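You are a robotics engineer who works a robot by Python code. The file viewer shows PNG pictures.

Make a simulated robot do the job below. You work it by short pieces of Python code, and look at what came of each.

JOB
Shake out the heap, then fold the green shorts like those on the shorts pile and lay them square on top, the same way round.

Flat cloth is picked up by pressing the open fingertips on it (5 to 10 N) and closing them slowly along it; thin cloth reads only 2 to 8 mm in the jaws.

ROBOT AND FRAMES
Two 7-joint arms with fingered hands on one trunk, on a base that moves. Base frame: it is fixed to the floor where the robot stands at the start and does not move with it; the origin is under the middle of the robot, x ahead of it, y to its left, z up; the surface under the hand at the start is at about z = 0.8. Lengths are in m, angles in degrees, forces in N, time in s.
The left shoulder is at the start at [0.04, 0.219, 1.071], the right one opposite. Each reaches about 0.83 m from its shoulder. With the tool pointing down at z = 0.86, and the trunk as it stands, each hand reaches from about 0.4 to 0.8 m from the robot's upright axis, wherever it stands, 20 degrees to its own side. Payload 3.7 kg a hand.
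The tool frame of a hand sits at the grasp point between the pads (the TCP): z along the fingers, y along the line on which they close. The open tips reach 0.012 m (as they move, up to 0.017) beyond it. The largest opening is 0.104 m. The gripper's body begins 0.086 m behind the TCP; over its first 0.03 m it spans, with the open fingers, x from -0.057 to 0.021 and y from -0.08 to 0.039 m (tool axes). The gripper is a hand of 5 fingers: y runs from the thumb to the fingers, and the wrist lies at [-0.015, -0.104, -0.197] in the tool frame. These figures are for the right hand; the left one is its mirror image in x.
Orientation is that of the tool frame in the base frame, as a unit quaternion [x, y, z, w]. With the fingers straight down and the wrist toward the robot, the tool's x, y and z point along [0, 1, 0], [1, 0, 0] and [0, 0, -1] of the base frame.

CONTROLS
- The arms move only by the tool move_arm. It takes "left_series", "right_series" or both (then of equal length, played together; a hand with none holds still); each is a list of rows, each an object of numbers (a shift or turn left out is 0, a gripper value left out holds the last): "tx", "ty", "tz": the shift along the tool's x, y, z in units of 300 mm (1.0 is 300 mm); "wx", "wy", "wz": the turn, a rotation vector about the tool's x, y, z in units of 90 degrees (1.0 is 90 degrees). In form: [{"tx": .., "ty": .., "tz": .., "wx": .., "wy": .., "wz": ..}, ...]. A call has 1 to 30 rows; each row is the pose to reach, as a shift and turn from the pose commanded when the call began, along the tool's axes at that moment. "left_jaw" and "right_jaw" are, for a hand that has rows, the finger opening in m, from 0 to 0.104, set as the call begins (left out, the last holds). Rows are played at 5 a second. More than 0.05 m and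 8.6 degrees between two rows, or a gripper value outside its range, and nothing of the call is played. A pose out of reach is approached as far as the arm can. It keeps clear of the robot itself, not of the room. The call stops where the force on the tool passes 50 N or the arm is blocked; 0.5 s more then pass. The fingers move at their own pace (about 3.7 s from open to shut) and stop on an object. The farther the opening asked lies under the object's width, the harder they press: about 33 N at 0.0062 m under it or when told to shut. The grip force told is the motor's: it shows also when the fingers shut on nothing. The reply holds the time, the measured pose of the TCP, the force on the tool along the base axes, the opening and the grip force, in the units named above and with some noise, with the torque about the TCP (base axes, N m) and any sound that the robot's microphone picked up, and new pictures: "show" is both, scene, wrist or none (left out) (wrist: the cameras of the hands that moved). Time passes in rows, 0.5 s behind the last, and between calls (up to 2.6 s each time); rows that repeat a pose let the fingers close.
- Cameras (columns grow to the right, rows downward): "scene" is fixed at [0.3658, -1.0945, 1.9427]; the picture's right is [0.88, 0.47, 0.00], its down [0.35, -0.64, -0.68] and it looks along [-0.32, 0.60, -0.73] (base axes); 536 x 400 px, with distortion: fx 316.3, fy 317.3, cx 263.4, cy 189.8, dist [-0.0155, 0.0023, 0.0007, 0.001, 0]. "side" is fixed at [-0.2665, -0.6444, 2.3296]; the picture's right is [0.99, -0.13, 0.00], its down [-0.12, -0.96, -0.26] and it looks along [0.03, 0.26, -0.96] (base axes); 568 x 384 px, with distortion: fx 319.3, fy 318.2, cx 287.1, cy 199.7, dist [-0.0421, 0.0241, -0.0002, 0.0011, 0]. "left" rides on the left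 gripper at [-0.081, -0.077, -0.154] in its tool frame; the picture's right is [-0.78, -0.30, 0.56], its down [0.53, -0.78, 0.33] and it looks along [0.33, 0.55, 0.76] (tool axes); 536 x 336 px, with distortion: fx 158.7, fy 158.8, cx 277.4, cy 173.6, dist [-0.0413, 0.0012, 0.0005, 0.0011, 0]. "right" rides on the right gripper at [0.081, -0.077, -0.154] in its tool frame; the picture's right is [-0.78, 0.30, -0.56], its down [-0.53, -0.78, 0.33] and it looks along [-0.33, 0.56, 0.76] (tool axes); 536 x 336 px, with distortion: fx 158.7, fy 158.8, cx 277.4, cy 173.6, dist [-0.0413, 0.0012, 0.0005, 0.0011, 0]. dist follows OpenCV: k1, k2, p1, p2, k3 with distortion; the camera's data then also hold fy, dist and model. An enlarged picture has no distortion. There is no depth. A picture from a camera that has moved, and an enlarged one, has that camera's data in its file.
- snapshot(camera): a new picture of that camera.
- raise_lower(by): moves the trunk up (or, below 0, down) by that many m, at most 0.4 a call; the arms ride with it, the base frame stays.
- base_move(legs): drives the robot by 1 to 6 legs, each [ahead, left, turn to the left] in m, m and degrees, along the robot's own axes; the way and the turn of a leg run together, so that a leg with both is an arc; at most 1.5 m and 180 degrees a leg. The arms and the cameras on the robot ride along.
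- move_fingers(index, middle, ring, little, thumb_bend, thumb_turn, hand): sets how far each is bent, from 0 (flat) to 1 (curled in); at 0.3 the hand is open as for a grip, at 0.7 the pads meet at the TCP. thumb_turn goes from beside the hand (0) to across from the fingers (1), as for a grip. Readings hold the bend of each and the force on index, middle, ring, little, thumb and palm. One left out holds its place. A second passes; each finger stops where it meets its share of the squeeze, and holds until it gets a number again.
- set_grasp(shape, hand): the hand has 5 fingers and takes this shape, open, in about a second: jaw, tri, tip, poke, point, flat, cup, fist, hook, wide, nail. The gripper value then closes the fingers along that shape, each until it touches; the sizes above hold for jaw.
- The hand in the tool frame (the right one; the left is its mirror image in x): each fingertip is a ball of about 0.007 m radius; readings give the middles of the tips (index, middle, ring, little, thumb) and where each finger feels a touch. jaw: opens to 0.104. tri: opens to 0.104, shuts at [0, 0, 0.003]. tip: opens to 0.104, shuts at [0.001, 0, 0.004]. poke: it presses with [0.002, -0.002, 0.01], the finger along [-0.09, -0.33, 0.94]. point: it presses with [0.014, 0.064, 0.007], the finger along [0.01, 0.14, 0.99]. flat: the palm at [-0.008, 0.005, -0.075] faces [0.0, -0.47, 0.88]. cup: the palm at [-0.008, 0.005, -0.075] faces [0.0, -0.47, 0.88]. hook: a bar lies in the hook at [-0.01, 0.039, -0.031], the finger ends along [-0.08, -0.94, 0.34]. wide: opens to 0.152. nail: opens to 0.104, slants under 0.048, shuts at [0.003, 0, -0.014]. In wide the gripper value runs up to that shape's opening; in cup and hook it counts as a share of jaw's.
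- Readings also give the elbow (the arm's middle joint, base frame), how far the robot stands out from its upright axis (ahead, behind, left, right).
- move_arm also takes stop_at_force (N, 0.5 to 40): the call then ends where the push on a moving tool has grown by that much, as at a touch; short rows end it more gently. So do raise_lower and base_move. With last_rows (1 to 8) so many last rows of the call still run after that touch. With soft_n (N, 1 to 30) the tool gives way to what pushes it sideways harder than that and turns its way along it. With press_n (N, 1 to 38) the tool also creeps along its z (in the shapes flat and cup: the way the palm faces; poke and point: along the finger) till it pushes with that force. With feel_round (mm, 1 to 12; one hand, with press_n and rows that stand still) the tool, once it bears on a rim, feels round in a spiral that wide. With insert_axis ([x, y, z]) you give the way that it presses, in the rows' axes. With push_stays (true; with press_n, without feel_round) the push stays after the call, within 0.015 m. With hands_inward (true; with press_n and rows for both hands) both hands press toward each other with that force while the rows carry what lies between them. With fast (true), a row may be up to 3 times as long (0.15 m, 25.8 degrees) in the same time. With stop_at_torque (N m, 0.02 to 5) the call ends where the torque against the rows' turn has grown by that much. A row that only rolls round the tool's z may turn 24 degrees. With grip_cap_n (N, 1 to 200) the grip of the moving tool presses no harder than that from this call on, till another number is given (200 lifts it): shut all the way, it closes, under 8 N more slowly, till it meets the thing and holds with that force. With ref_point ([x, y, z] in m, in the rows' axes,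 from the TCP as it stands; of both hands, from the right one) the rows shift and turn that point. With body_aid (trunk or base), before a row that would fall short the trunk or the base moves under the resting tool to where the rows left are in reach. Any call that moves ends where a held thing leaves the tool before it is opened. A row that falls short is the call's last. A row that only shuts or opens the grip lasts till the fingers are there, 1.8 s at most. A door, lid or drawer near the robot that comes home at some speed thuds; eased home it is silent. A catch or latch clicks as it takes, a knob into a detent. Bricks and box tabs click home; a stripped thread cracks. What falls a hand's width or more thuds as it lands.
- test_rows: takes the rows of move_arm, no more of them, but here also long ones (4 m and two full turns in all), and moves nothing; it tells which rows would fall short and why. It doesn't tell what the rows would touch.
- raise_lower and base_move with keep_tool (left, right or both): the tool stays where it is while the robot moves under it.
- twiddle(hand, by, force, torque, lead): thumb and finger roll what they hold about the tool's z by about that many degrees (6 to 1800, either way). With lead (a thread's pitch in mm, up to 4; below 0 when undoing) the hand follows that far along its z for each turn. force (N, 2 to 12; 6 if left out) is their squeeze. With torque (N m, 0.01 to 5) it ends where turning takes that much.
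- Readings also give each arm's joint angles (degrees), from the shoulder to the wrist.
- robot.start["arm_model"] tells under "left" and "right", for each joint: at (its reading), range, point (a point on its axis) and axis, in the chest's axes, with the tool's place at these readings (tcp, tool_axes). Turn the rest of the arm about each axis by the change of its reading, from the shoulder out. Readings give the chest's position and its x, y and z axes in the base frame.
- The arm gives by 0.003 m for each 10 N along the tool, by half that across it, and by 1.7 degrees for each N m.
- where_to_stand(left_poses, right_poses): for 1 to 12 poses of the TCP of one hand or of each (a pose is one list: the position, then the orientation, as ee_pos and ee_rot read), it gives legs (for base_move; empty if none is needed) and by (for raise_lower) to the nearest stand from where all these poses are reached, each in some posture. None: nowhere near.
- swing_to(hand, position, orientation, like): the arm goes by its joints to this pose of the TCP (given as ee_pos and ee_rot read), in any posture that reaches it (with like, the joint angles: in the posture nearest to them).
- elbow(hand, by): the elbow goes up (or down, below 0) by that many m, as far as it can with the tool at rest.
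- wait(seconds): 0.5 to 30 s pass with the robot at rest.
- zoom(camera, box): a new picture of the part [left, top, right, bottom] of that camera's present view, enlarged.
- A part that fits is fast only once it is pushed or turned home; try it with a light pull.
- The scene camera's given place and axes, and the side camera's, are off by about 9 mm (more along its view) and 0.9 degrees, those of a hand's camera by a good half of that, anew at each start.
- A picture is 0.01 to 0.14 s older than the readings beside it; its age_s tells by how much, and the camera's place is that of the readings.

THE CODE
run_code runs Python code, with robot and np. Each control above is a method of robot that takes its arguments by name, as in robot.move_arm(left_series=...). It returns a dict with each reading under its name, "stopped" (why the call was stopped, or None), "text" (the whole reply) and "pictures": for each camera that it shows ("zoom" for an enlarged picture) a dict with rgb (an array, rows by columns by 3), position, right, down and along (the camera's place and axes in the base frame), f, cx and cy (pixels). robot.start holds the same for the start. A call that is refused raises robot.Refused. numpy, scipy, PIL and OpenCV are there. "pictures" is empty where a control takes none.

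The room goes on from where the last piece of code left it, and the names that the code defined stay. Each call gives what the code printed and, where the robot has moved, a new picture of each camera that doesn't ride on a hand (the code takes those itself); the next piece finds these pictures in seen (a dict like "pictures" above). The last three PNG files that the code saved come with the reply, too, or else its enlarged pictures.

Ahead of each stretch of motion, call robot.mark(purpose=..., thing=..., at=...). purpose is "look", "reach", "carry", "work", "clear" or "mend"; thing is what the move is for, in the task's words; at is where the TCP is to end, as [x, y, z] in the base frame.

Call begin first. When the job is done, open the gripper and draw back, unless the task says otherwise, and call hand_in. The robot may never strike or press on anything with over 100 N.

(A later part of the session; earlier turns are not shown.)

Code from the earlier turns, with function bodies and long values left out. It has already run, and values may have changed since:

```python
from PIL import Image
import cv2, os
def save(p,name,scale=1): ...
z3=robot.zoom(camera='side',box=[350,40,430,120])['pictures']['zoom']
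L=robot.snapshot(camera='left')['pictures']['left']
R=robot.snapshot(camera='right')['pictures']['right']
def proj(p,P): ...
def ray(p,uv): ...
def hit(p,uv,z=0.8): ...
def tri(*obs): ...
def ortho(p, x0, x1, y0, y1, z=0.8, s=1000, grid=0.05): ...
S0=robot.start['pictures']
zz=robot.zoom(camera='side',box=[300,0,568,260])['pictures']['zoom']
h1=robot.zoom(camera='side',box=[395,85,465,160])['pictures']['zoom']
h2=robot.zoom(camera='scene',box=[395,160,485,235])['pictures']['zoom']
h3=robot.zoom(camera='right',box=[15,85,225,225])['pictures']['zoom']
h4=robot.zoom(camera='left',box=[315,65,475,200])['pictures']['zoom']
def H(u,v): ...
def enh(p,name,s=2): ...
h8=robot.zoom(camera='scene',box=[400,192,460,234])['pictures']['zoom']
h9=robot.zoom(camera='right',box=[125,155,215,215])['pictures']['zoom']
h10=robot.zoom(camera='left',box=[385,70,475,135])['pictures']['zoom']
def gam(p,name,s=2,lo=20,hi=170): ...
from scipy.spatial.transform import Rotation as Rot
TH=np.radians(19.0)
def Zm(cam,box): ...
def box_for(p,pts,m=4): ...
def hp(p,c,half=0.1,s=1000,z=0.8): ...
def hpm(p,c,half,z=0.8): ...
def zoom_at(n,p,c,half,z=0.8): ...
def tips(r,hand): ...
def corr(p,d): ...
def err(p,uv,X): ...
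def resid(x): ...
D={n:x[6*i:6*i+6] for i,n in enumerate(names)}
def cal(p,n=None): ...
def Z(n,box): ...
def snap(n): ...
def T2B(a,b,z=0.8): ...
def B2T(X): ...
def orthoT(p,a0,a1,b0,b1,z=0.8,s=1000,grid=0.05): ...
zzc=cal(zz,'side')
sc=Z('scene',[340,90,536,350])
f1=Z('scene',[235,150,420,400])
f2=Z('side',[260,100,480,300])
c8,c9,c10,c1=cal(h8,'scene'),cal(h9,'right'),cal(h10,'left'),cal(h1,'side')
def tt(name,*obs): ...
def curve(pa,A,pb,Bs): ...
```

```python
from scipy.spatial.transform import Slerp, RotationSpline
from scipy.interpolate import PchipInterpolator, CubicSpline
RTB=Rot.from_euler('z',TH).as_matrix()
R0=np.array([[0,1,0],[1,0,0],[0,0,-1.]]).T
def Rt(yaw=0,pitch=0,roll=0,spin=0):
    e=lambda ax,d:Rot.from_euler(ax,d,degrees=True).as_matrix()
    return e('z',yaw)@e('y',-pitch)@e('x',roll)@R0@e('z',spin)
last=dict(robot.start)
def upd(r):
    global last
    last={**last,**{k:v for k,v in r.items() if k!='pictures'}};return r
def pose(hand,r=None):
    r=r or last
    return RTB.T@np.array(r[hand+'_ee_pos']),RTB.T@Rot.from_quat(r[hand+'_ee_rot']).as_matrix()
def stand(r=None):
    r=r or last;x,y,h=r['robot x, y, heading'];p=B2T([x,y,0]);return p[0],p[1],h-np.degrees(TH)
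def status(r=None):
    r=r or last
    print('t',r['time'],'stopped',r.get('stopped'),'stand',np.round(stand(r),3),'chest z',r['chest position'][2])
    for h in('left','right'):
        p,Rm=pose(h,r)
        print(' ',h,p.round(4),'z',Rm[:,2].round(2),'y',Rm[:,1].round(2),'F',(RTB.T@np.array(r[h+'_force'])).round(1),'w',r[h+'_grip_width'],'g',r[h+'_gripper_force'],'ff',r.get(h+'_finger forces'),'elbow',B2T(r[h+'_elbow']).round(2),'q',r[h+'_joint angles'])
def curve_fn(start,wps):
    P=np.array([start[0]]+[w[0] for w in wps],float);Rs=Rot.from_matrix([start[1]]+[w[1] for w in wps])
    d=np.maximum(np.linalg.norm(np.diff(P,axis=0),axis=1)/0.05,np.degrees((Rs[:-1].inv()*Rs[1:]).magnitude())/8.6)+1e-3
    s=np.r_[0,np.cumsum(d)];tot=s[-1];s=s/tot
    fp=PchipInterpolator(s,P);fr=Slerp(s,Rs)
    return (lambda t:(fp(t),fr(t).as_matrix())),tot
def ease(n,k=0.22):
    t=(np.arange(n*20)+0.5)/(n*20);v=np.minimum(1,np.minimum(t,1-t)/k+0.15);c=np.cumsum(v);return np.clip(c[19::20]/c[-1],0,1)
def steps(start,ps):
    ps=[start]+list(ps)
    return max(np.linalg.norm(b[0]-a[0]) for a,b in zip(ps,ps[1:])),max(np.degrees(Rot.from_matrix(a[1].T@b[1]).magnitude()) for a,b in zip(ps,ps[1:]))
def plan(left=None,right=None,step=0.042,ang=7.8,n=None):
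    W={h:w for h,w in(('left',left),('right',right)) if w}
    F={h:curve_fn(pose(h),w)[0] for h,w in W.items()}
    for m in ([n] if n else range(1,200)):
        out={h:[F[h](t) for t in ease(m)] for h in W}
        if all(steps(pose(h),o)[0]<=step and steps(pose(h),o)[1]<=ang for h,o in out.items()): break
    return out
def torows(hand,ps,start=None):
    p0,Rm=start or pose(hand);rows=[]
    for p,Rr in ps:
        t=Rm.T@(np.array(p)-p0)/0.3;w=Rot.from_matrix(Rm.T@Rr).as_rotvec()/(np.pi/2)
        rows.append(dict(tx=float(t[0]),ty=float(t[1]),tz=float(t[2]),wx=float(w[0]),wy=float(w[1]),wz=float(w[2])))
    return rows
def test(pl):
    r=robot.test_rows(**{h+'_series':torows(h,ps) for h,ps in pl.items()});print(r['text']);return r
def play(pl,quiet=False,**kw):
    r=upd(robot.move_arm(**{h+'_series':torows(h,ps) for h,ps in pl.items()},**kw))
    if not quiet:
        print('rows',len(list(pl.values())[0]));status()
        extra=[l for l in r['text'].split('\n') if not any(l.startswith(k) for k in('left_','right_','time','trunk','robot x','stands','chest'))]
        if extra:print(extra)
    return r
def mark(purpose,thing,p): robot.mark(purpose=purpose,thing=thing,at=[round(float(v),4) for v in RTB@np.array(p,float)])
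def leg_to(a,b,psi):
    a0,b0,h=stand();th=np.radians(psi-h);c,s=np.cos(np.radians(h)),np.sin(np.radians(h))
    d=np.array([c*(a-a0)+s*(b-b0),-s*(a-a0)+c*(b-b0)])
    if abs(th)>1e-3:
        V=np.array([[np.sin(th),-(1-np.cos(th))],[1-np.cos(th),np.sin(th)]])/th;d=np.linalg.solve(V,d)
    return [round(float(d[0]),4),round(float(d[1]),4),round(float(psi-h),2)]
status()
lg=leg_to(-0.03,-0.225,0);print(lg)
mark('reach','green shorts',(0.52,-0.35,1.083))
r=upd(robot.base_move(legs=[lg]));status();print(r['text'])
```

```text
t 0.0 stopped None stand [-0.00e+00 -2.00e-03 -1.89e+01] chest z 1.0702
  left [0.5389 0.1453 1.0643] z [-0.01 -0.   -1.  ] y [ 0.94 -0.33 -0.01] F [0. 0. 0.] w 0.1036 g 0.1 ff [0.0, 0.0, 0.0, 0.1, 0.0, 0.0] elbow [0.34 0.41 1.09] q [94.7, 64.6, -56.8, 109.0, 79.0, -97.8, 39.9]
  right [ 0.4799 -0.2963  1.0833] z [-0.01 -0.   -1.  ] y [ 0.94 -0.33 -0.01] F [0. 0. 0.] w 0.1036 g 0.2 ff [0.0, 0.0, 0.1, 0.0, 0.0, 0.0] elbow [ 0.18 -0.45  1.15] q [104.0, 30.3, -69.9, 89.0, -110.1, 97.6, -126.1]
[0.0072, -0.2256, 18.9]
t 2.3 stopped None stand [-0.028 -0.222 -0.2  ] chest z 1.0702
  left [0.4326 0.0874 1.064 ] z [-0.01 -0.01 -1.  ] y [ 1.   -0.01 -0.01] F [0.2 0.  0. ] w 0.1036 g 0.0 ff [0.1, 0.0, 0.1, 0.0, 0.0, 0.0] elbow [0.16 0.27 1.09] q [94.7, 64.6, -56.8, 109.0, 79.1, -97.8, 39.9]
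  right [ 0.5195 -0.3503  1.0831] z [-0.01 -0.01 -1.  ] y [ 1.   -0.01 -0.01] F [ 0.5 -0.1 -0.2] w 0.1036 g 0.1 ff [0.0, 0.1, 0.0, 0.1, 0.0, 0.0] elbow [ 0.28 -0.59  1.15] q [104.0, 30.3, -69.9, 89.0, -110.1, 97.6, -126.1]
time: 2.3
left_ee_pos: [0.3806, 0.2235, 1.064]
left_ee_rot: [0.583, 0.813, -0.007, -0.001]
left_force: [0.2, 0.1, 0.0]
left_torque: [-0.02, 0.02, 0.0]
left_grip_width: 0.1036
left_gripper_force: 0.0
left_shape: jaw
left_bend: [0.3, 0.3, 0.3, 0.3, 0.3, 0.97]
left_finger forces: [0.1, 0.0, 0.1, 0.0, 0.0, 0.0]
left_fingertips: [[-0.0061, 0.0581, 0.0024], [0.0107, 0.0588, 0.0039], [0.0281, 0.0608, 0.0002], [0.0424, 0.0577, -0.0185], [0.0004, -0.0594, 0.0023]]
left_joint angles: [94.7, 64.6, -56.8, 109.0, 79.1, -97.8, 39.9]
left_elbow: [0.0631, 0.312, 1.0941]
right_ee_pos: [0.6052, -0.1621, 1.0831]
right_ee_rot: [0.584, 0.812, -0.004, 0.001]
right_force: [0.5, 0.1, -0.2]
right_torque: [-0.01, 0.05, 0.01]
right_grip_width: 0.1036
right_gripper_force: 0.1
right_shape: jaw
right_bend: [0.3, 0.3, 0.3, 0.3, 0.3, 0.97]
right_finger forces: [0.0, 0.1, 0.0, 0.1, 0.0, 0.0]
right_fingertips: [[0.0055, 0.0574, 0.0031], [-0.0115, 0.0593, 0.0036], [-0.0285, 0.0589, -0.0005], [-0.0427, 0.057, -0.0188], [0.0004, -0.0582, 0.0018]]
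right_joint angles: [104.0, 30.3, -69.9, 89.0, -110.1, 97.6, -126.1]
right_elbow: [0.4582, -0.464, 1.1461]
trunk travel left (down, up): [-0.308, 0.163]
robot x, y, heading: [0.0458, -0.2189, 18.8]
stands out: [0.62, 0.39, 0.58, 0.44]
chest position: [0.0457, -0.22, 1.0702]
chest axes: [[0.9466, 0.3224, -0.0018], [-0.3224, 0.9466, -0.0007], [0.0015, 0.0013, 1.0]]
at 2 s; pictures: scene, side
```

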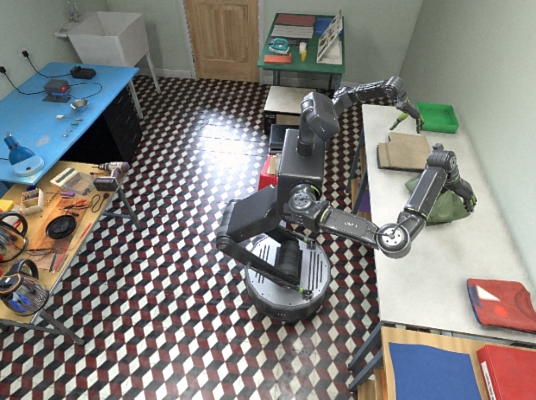

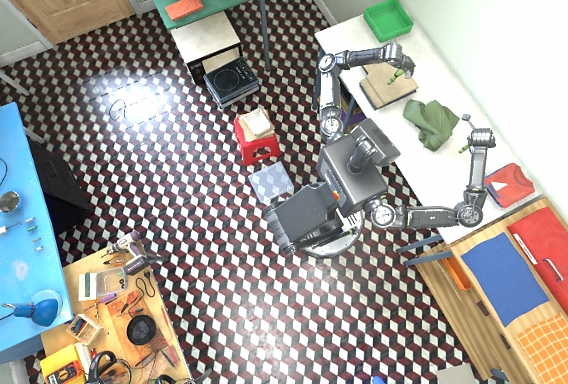

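```python
def ZT(n,a0,a1,b0,b1,z0=0.8,z1=0.88,m=2):
    p=cal(S0[n],n) if n in('scene','side') else snap(n)
    pts=[T2B(a,b,z) for a in(a0,a1) for b in(b0,b1) for z in(z0,z1)]
    return Z(n,box_for(p,pts,m))
def mosaic(ps,name,s=1.5,cols=2,lo=0,hi=255):
    ims=[]
    for p in ps:
        a=np.asarray(p['rgb'] if isinstance(p,dict) else p).astype(np.float32);a=np.clip((a-lo)/(hi-lo),0,1)*255
        ims.append(cv2.resize(a.astype(np.uint8),None,fx=s,fy=s,interpolation=cv2.INTER_CUBIC))
    Hh=max(i.shape[0] for i in ims);W=max(i.shape[1] for i in ims)
    o=np.zeros((Hh*((len(ims)+cols-1)//cols),W*cols,3),np.uint8)
    for k,i in enumerate(ims):o[(k//cols)*Hh:(k//cols)*Hh+i.shape[0],(k%cols)*W:(k%cols)*W+i.shape[1]]=i
    Image.fromarray(o).save(name);return W,Hh
pr=ZT('right',0.49,0.62,-0.27,-0.12)
pl_=ZT('left',0.49,0.62,-0.27,-0.12)
pp=ZT('scene',0.38,0.68,0.08,0.42,0.8,0.83)
fl=Z('side',[215,100,335,220])
gam(pr,'a.png',hi=190);gam(pl_,'b.png',hi=190);mosaic([pp,fl],'c.png')
```

```text
at 2 s; pictures: a.png, b.png, c.png
```

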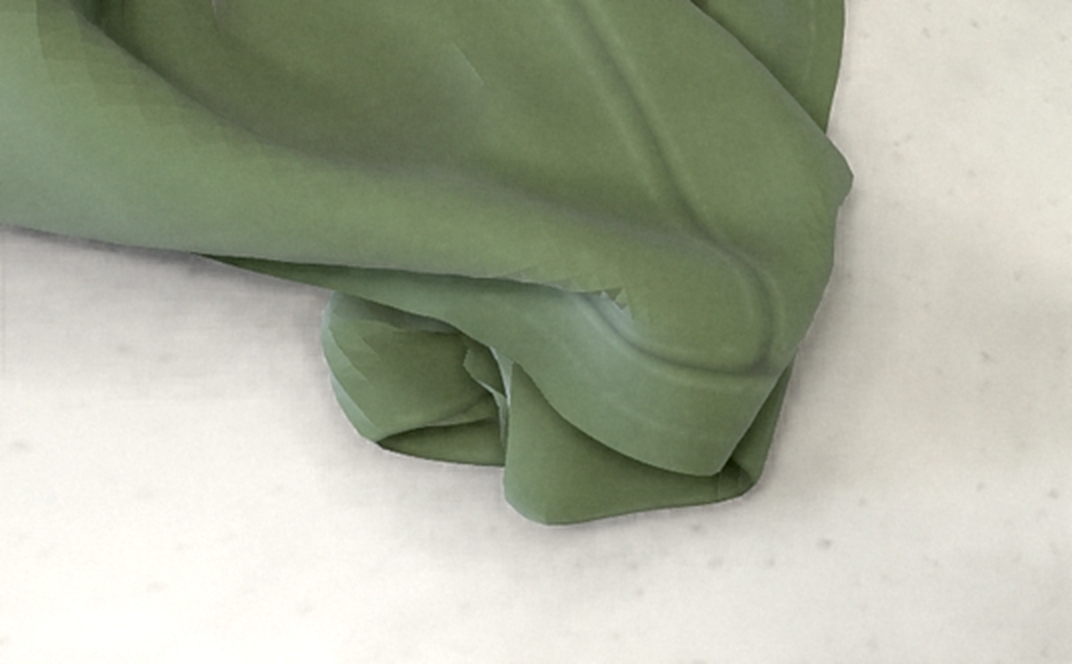

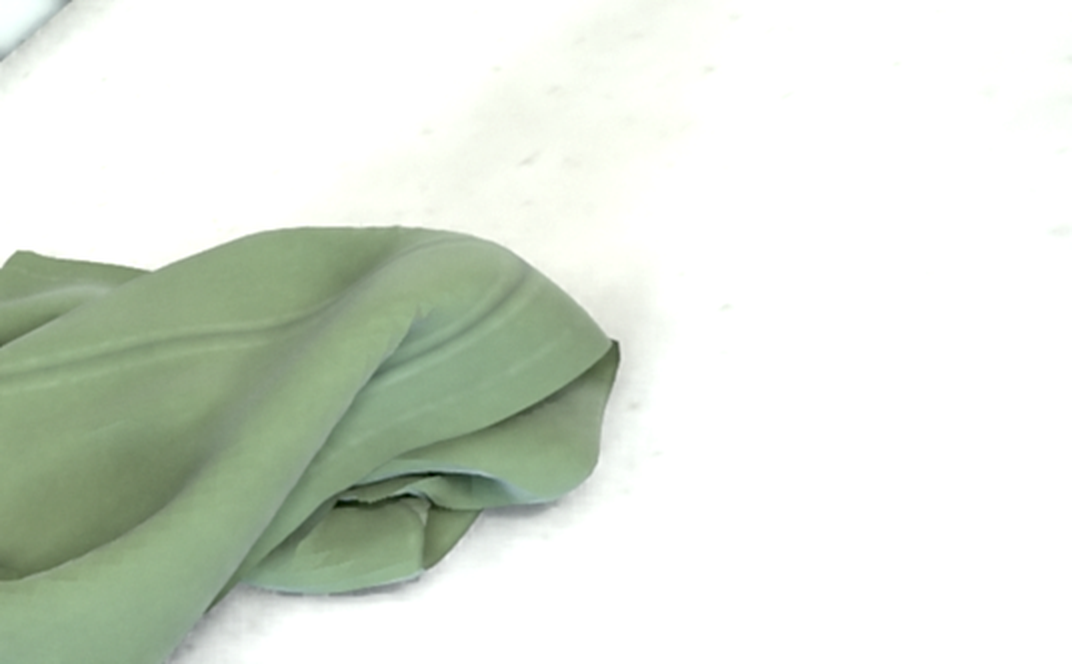

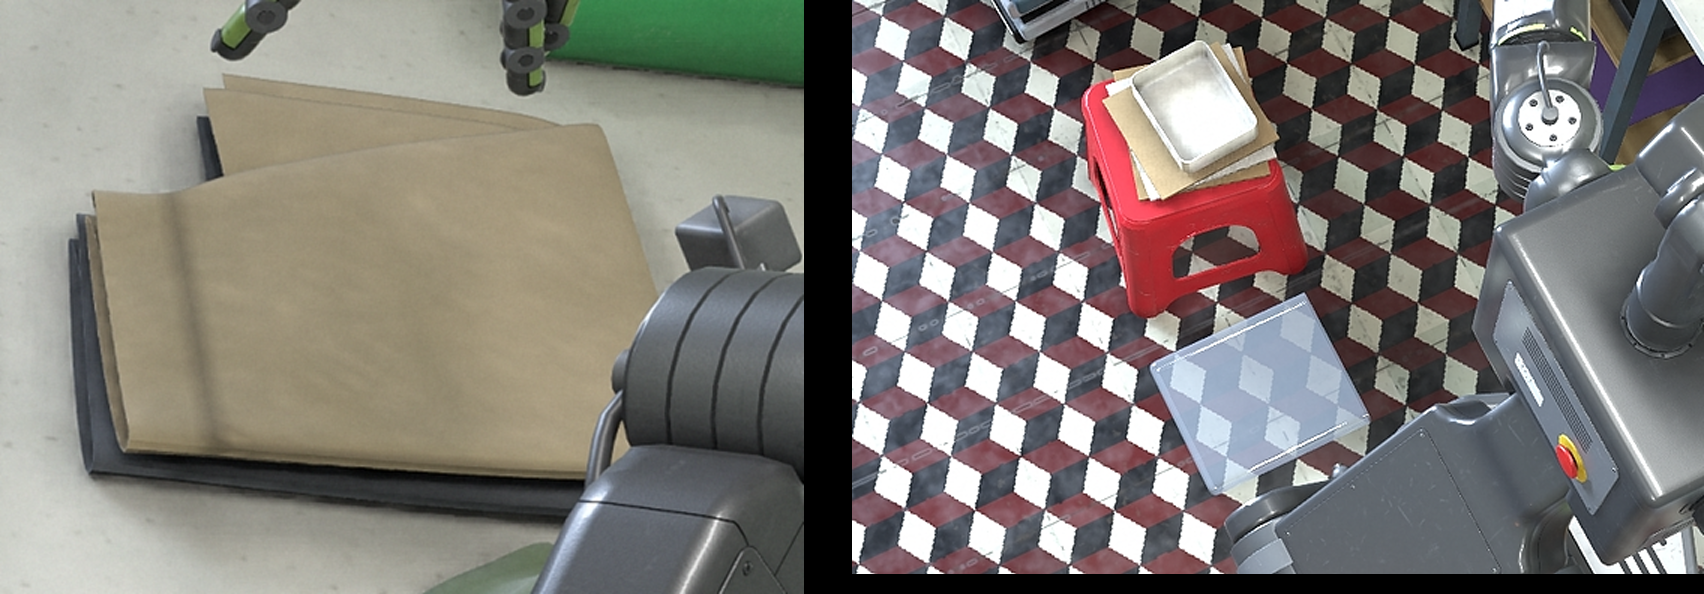

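```python
tt('C1 new',(pr,(718,474)),(pl_,(611,341)))
tt('C1 all',(pr,(718,474)),(pl_,(611,341)),(c8,(392,565)),(c1,(615,650)))
print('lid',[B2T(hit(fl,((u-852)/1.5,v/1.5),0.005)).round(3) for u,v in((1150,367),(1303,294),(1368,420),(1213,494))])
print('stool feet',[B2T(hit(fl,((u-852)/1.5,v/1.5),0.0)).round(3) for u,v in((1135,316),(1305,272))])
WE=[(718,474),(680,472),(640,461),(600,443),(560,410),(520,367),(480,338),(440,320)]
print('via scene');curve(pr,WE[1:-1],c8,[(392,565),(365,510),(345,455),(334,400),(340,360),(353,325),(342,272),(300,220),(262,160),(222,72)])
print('via left');curve(pr,WE[1:-1],pl_,[(611,341),(580,373),(540,400),(490,425),(440,440),(400,456),(360,485),(330,505)])
print('via side');curve(pr,WE[1:-1],c1,[(615,650),(590,625),(570,595),(555,560),(540,522),(515,497),(470,462)])
```

```text
C1 new [ 0.5351 -0.2417  0.8239] [0.0007 0.0007]
C1 all [ 0.535 -0.241  0.825] [0.0007 0.0011 0.0004 0.0011]
lid [array([-0.353,  0.361,  0.005]), array([-0.075,  0.365,  0.005]), array([-0.077,  0.123,  0.005]), array([-0.353,  0.122,  0.005])]
stool feet [array([-0.338,  0.455,  0.   ]), array([-0.054,  0.4  ,  0.   ])]
via scene
   (680, 472) [ 0.5295 -0.2318  0.8304] 0.0 [368. 517.]
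   (640, 461) [ 0.527  -0.22    0.8318] 0.0001 [352. 475.]
   (600, 443) [ 0.5268 -0.2069  0.831 ] 0.0 [341. 435.]
   (560, 410) [ 0.5336 -0.1885  0.817 ] 0.0 [337. 415.]
   (520, 367) [ 0.5464 -0.1641  0.7906] 0.0 [336. 410.]
   (480, 338) [ 0.5488 -0.1493  0.7933] 0.0 [339. 360.]
via left
   (680, 472) [ 0.529  -0.2321  0.8328] 0.0 [601. 351.]
   (640, 461) [ 0.5274 -0.2196  0.8286] 0.0 [562. 384.]
   (600, 443) [ 0.527  -0.2066  0.8294] 0.0 [523. 408.]
   (560, 410) [ 0.5314 -0.1907  0.828 ] 0.0 [465. 432.]
   (520, 367) [ 0.5392 -0.172   0.8227] 0.0 [394. 459.]
   (480, 338) [ 0.5455 -0.1528  0.8054] 0.0004 [330. 504.]
via side
   (680, 472) [ 0.5294 -0.2318  0.8314] 0.0001 [601. 636.]
   (640, 461) [ 0.5267 -0.2202  0.8328] 0.0001 [585. 618.]
   (600, 443) [ 0.5262 -0.2074  0.8337] 0.0001 [572. 598.]
   (560, 410) [ 0.5307 -0.1914  0.8312] 0.0001 [559. 571.]
   (520, 367) [ 0.5388 -0.1724  0.8248] 0.0001 [547. 539.]
   (480, 338) [ 0.5421 -0.1575  0.8223] 0.0001 [534. 516.]
at 2 s; pictures: none, as the robot has not moved
```

```python
G=np.array([0.562,-0.203,0.851]);RG=Rt(yaw=0,pitch=5)
pl=plan(right=[((0.553,-0.222,0.955),Rt(0,4)),((0.561,-0.203,0.89),RG),(G,RG)],step=0.035)
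t=test(pl)
mark('reach','green shorts',G)
r=play(pl,right_jaw=0.066)
a=ZT('right',0.50,0.63,-0.27,-0.13);b=ZT('scene',0.47,0.66,-0.29,-0.12,0.8,0.9);c=ZT('left',0.47,0.66,-0.29,-0.12,0.8,0.9)
mosaic([a,b,c],'a.png',hi=210)
```

```text
every row is in reach
right fingertips at the last pose, as now bent (base frame): [[0.649, 0.015, 0.854], [0.656, -0.001, 0.853], [0.661, -0.017, 0.857], [0.663, -0.032, 0.876], [0.541, -0.029, 0.845]]
rows 11
t 5.6 stopped None stand [-0.028 -0.222 -0.2  ] chest z 1.0713
  left [0.4326 0.0879 1.0639] z [-0.01 -0.01 -1.  ] y [ 1.   -0.   -0.01] F [ 0.2 -0.1  0.1] w 0.1036 g 0.0 ff [0.1, 0.0, 0.0, 0.0, 0.0, 0.1] elbow [0.16 0.27 1.09] q [94.6, 64.6, -56.8, 109.2, 79.0, -97.8, 40.0]
  right [ 0.5609 -0.2038  0.8525] z [ 0.09 -0.   -1.  ] y [ 1.   -0.    0.09] F [0.  0.1 0.4] w 0.0664 g 0.1 ff [0.0, 0.0, 0.0, 0.1, 0.0, 0.1] elbow [ 0.32 -0.49  1.04] q [83.5, 11.9, -86.6, 82.8, -136.7, 78.0, -105.4]
["right joints allow a turn about the tool's z of: [80.0, -50.0]"]
at 6 s; pictures: scene, side, a.png
```

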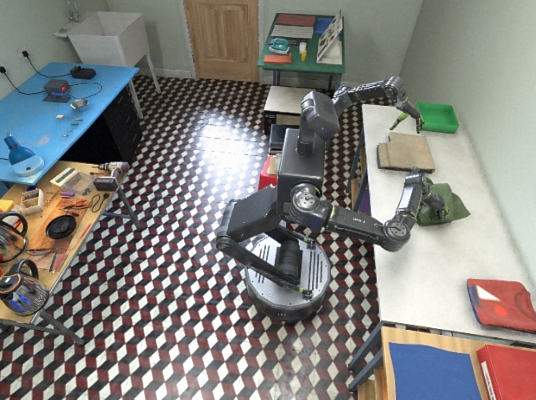

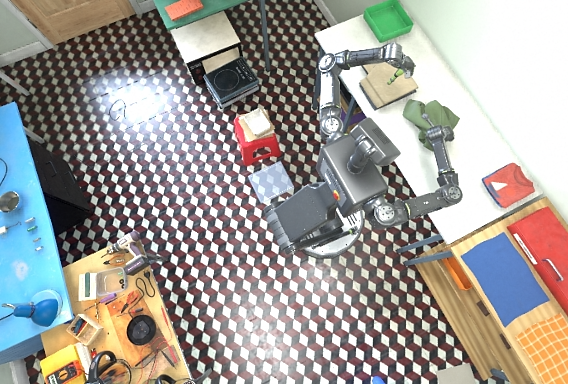

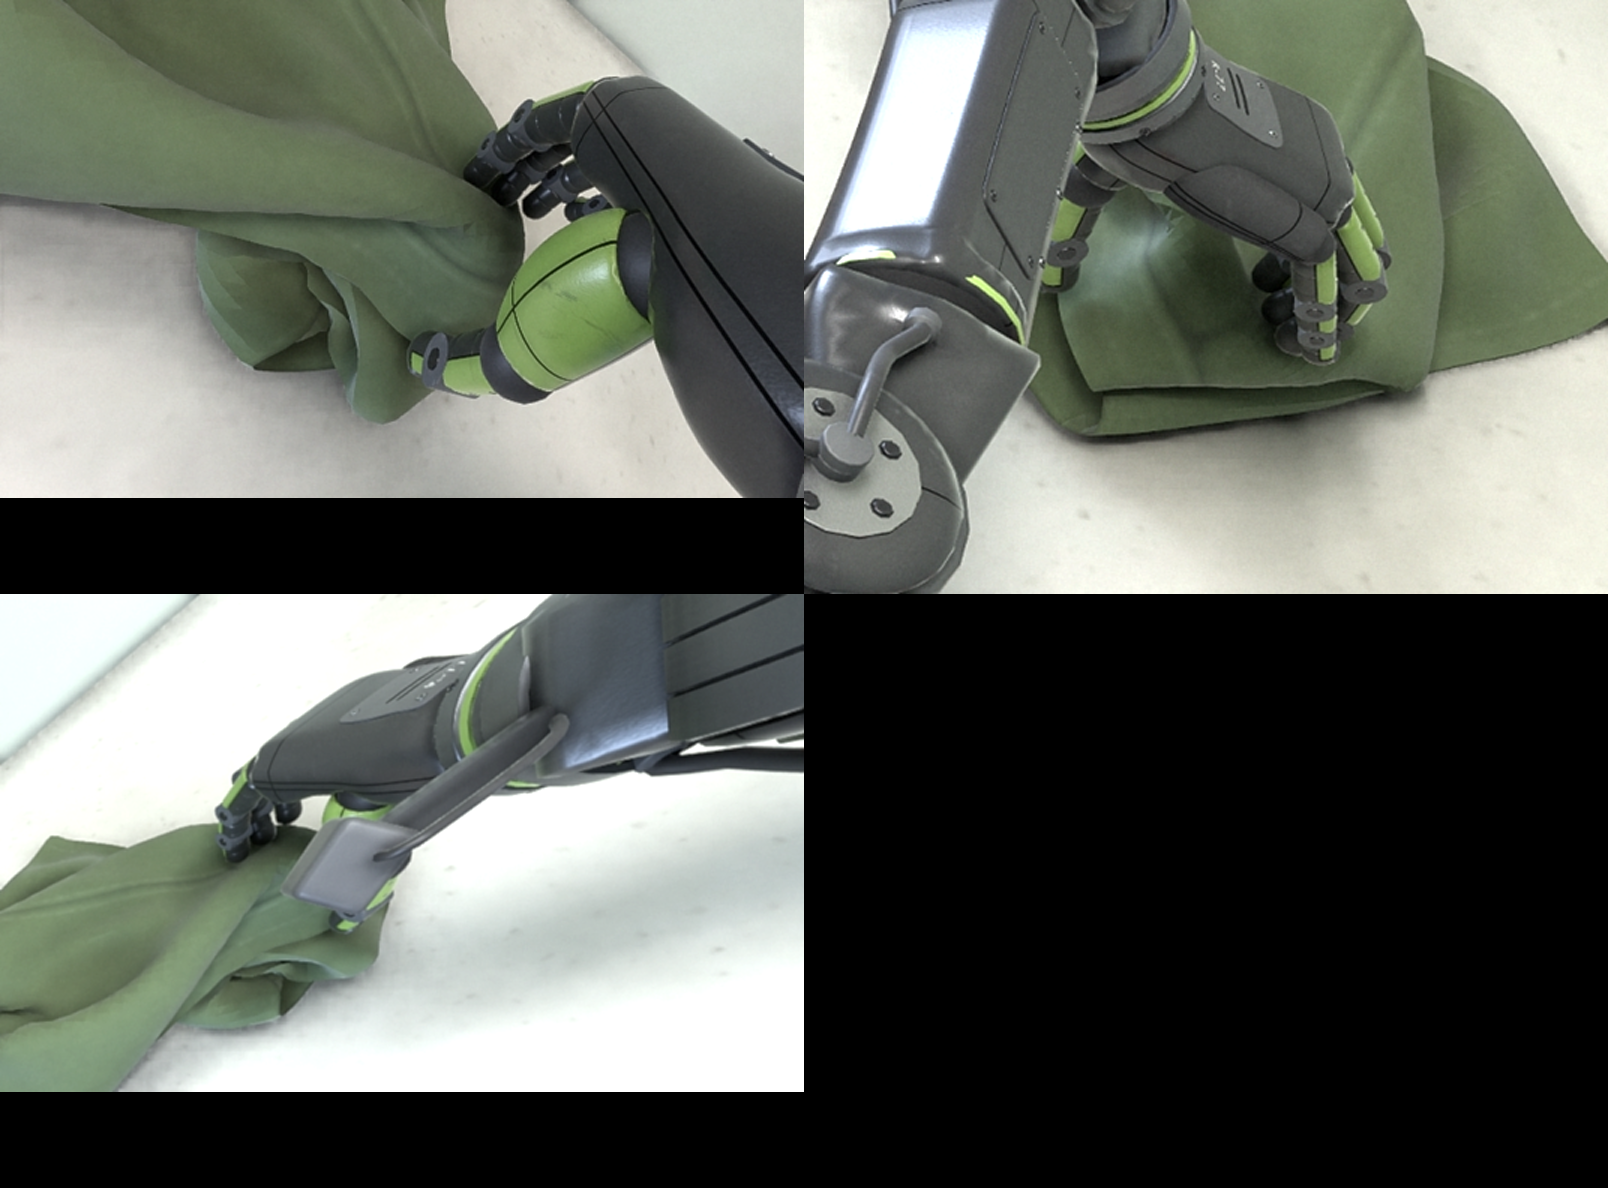

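```python
G=np.array([0.560,-0.203,0.844])
mark('reach','green shorts',G)
pl={'right':[(G+[0,0,0.004],RG)]+[(G,RG)]*10}
r=play(pl,right_jaw=0.0)
print(r['text'])
a=ZT('right',0.50,0.63,-0.27,-0.13);b=ZT('scene',0.47,0.66,-0.29,-0.12,0.8,0.9);c=ZT('left',0.47,0.66,-0.29,-0.12,0.8,0.9)
mosaic([a,b,c],'a.png',hi=210)
```

```text
rows 11
t 8.3 stopped None stand [-0.028 -0.222 -0.2  ] chest z 1.0713
  left [0.4326 0.088  1.0638] z [-0.01 -0.01 -1.  ] y [ 1.   -0.   -0.01] F [ 0.1 -0.   0.1] w 0.1036 g 0.0 ff [0.0, 0.1, 0.0, 0.1, 0.0, 0.0] elbow [0.16 0.27 1.09] q [94.6, 64.6, -56.8, 109.2, 79.0, -97.8, 40.1]
  right [ 0.5602 -0.2026  0.8443] z [ 0.09 -0.   -1.  ] y [ 1.   -0.    0.09] F [0.6 0.2 0.2] w 0.0 g 17.1 ff [0.1, 0.0, 0.0, 0.1, 0.0, 0.0] elbow [ 0.32 -0.49  1.03] q [82.8, 11.7, -87.2, 82.7, -137.5, 77.4, -104.8]
["right joints allow a turn about the tool's z of: [80.0, -50.0]"]
time: 8.3
left_ee_pos: [0.3804, 0.224, 1.0638]
left_ee_rot: [0.582, 0.813, -0.006, -0.001]
left_force: [0.1, 0.0, 0.1]
left_mean force: [0.12, -0.03, 0.1]
left_torque: [0.0, 0.01, 0.01]
left_grip_width: 0.1036
left_gripper_force: 0.0
left_shape: jaw
left_bend: [0.3, 0.3, 0.3, 0.3, 0.3, 0.97]
left_finger forces: [0.0, 0.1, 0.0, 0.1, 0.0, 0.0]
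left_fingertips: [[-0.0061, 0.0581, 0.0024], [0.0107, 0.0588, 0.0039], [0.0281, 0.0608, 0.0002], [0.0424, 0.0577, -0.0185], [0.0004, -0.0594, 0.0023]]
left_joint angles: [94.6, 64.6, -56.8, 109.2, 79.0, -97.8, 40.1]
left_elbow: [0.0631, 0.3121, 1.0949]
right_ee_pos: [0.5956, -0.0092, 0.8443]
right_ee_rot: [0.581, 0.813, 0.035, 0.025]
right_force: [0.5, 0.4, 0.2]
right_mean force: [0.39, 0.27, 0.16]
right_torque: [0.02, 0.02, 0.02]
right_grip_width: 0.0
right_gripper_force: 17.1
right_shape: jaw
right_bend: [0.68, 0.7, 0.71, 0.71, 0.7, 1.0]
right_finger forces: [0.1, 0.0, 0.0, 0.1, 0.0, 0.0]
right_fingertips: [[0.0072, 0.0038, 0.0046], [-0.0104, 0.0032, 0.0051], [-0.0275, 0.0022, 0.0007], [-0.0434, 0.0051, -0.0116], [-0.0004, -0.0123, 0.005]]
right_joint angles: [82.8, 11.7, -87.2, 82.7, -137.5, 77.4, -104.8]
right_elbow: [0.463, -0.358, 1.0341]
right joints allow a turn about the tool's z of: [80.0, -50.0]
trunk travel left (down, up): [-0.308, 0.163]
robot x, y, heading: [0.0458, -0.2189, 18.8]
stands out: [0.63, 0.39, 0.58, 0.32]
chest position: [0.0456, -0.2191, 1.0713]
chest axes: [[0.9466, 0.3225, -0.0021], [-0.3225, 0.9466, -0.0017], [0.0014, 0.0023, 1.0]]
at 10 s; pictures: scene, side, a.png
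```

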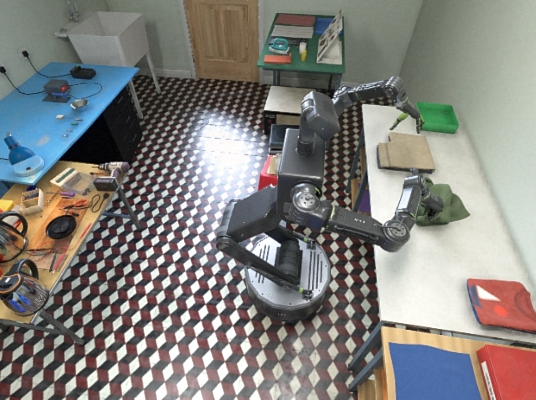

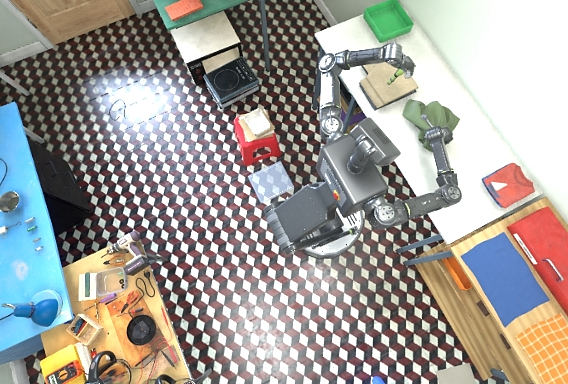

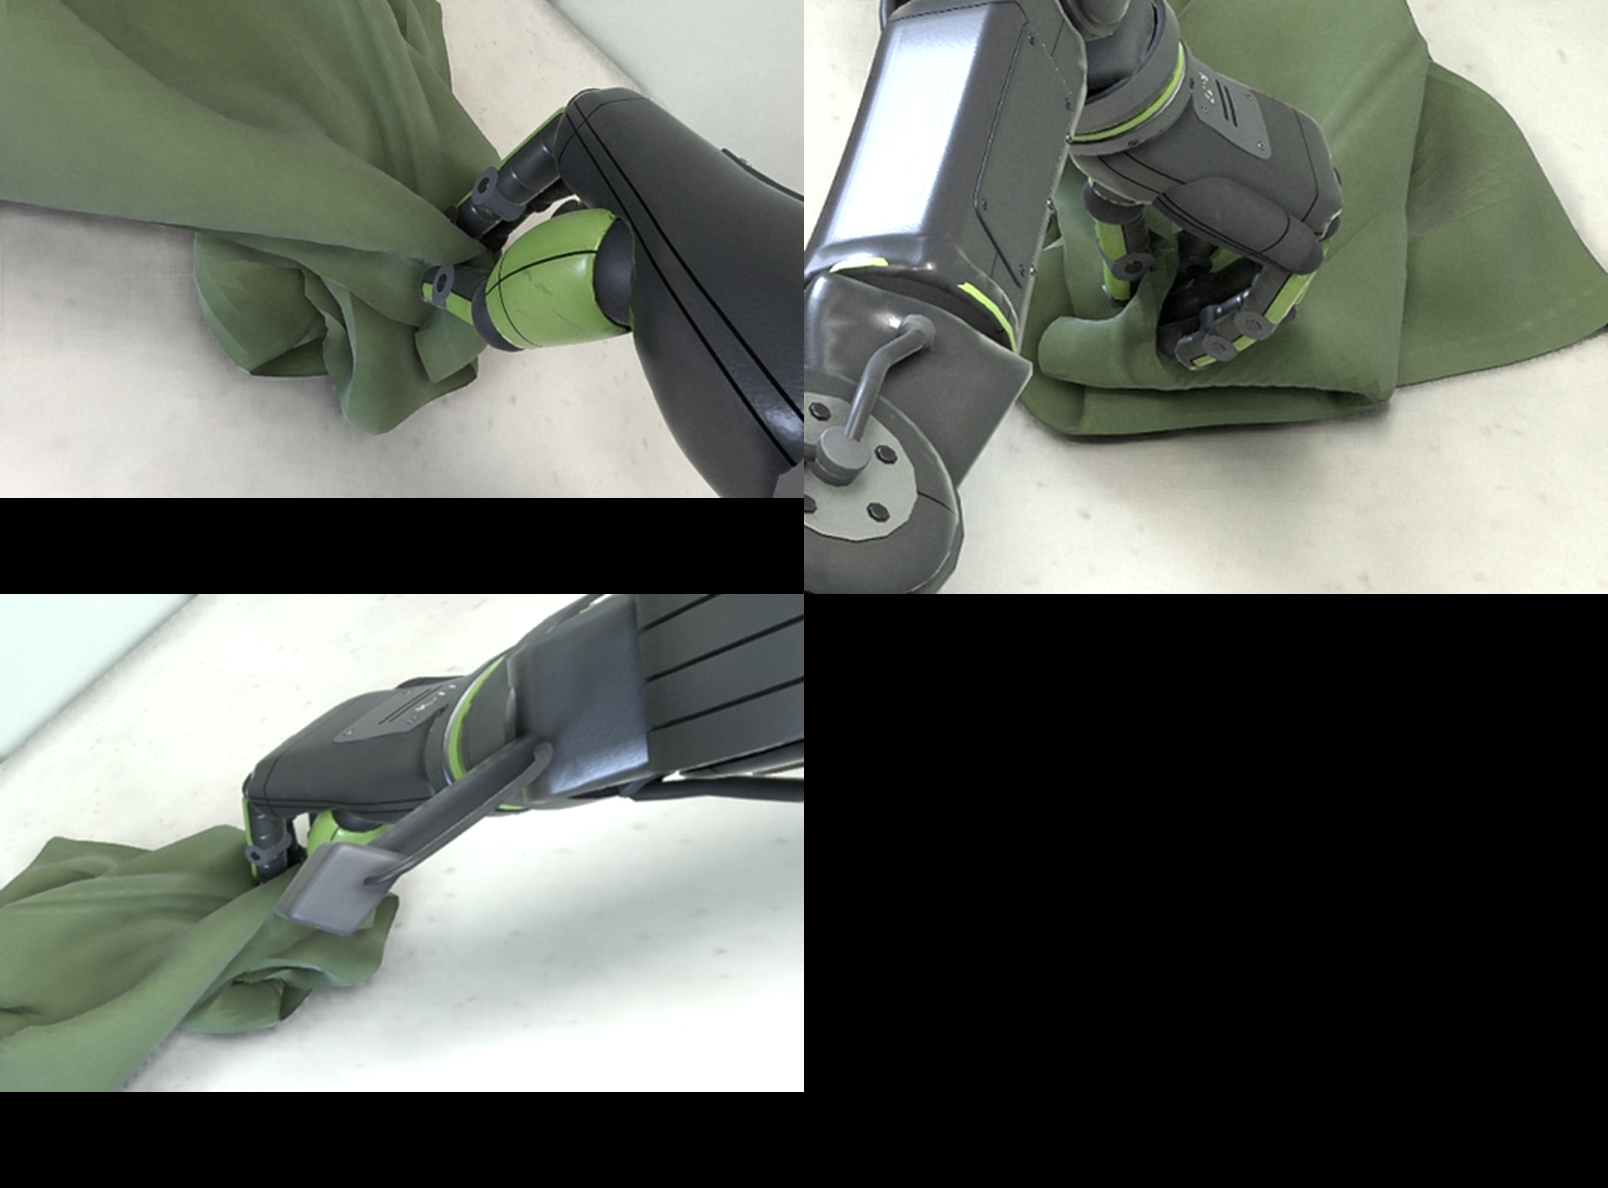

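```python
U=np.array([0.55,-0.28,1.46])
pl=plan(right=[((0.56,-0.2,0.98),Rt(0,10)),((0.555,-0.22,1.2),Rt(5,35)),(U,Rt(10,65))],step=0.04)
t=test(pl)
if 'every row' in t['text']:
    mark('work','shake out the heap',U)
    r=play(pl)
    a=ZT('scene',0.4,0.7,-0.45,0.0,0.8,1.5);b=ZT('side',0.4,0.7,-0.45,0.0,0.8,1.5);c=snap('left');d=snap('right')
    mosaic([a,b,c,d],'a.png',hi=230)
```

```text
every row is in reach
right fingertips at the last pose, as now bent (base frame): [[0.612, -0.078, 1.461], [0.619, -0.092, 1.461], [0.624, -0.111, 1.46], [0.621, -0.128, 1.466], [0.608, -0.086, 1.448]]
rows 19
t 15.5 stopped None stand [-0.028 -0.222 -0.2  ] chest z 1.0703
  left [0.4326 0.0877 1.0639] z [-0.01 -0.01 -1.  ] y [ 1.   -0.   -0.01] F [ 0.1 -0.1  0. ] w 0.1036 g 0.1 ff [0.0, 0.0, 0.1, 0.1, 0.0, 0.0] elbow [0.16 0.27 1.09] q [94.7, 64.6, -56.8, 109.0, 79.1, -97.8, 39.9]
  right [ 0.5477 -0.2794  1.459 ] z [ 0.89  0.16 -0.42] y [0.41 0.07 0.91] F [2.6 0.9 0.3] w 0.0 g 32.9 ff [0.1, 0.1, 0.1, 0.0, 0.0, 0.1] elbow [ 0.25 -0.54  1.25] q [124.8, 20.8, -64.8, 75.9, -141.8, 62.2, -129.2]
["right joints allow a turn about the tool's z of: [80.0, -30.0]"]
at 17 s; pictures: scene, side, a.png
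```

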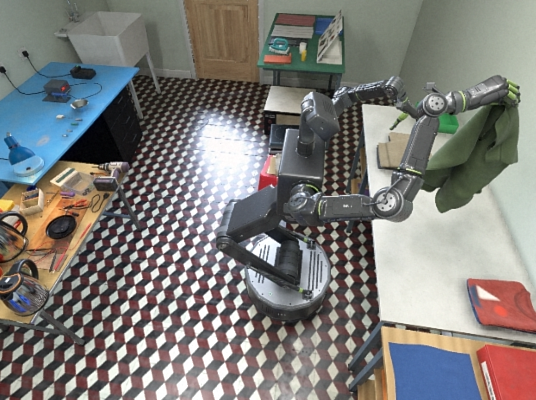

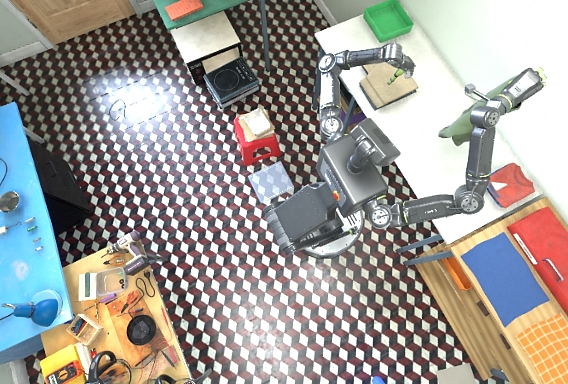

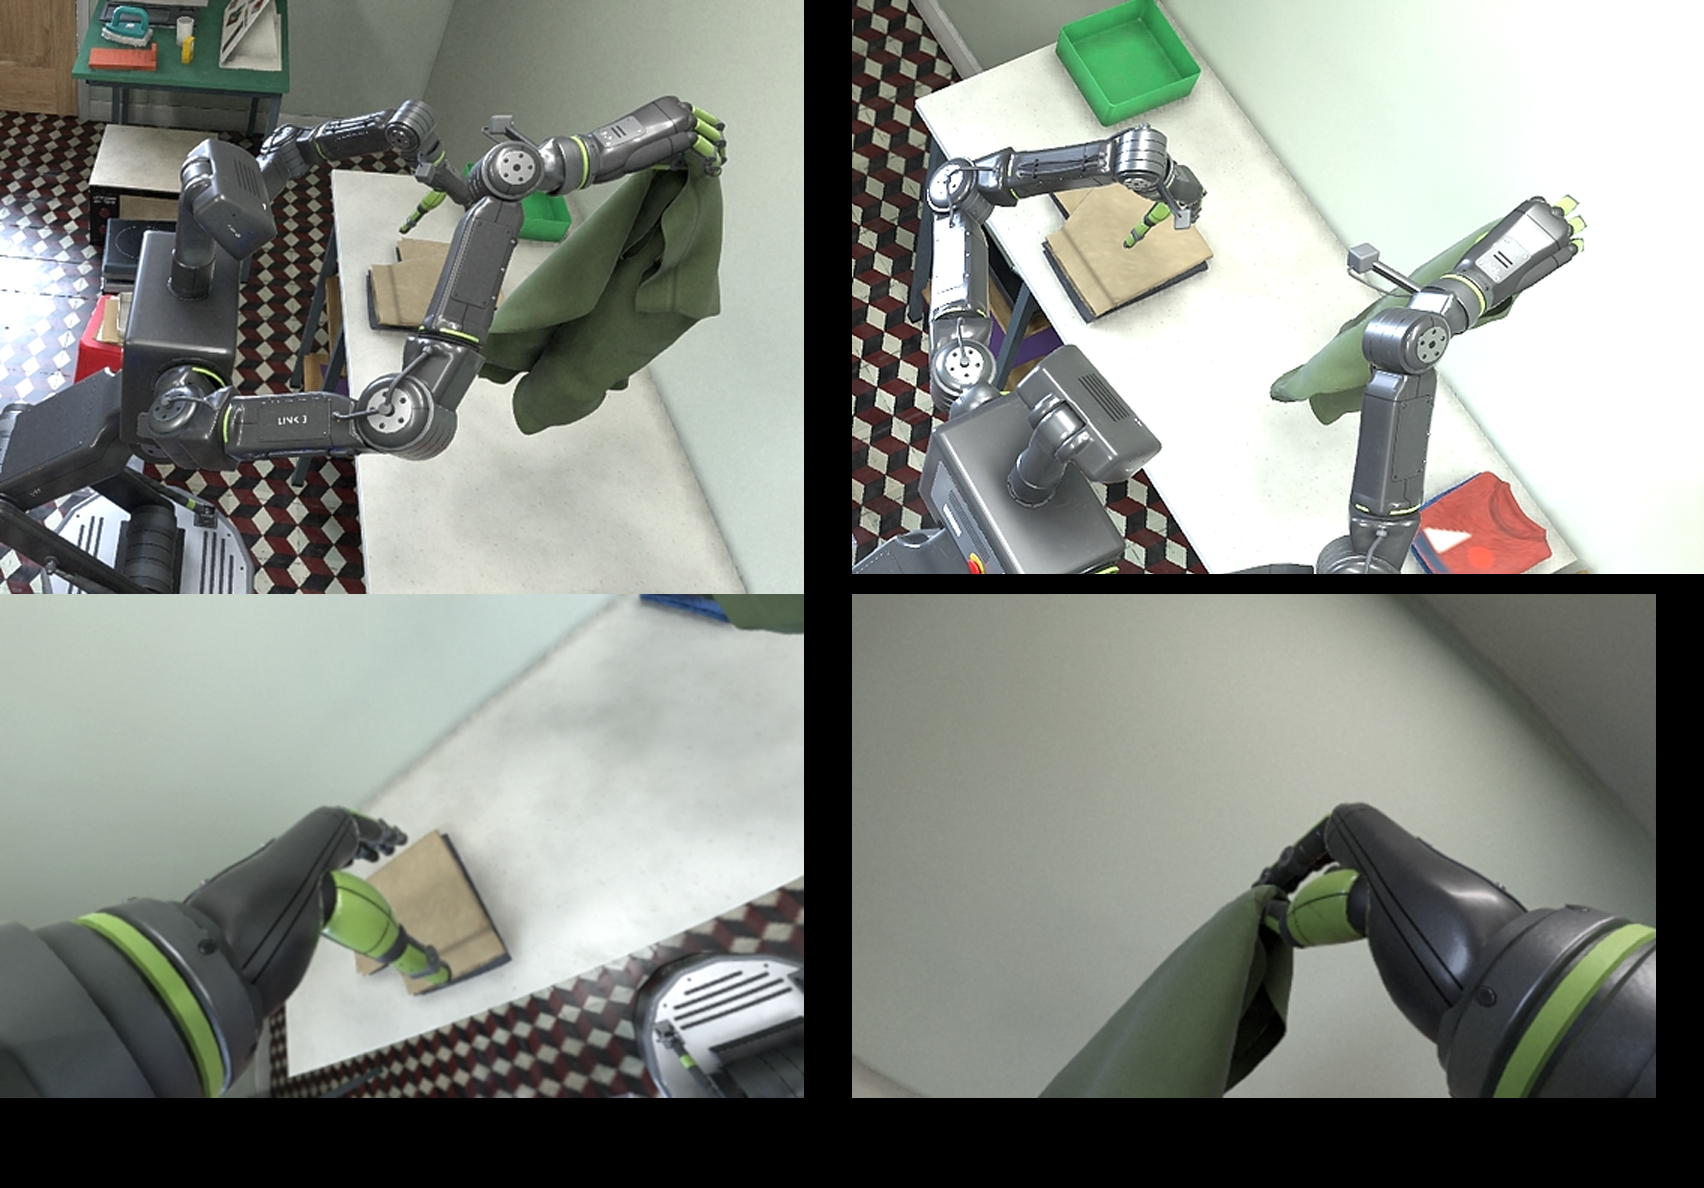

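```python
s1=Z('scene',[405,70,536,220]);s2=Z('scene',[440,85,536,170]);s3=Z('side',[425,60,555,160])
gam(s1,'a.png',lo=5,hi=160);gam(s2,'b.png',lo=5,hi=140);gam(s3,'c.png',lo=20,hi=255)
```

```text
at 20 s; pictures: a.png, b.png, c.png
```

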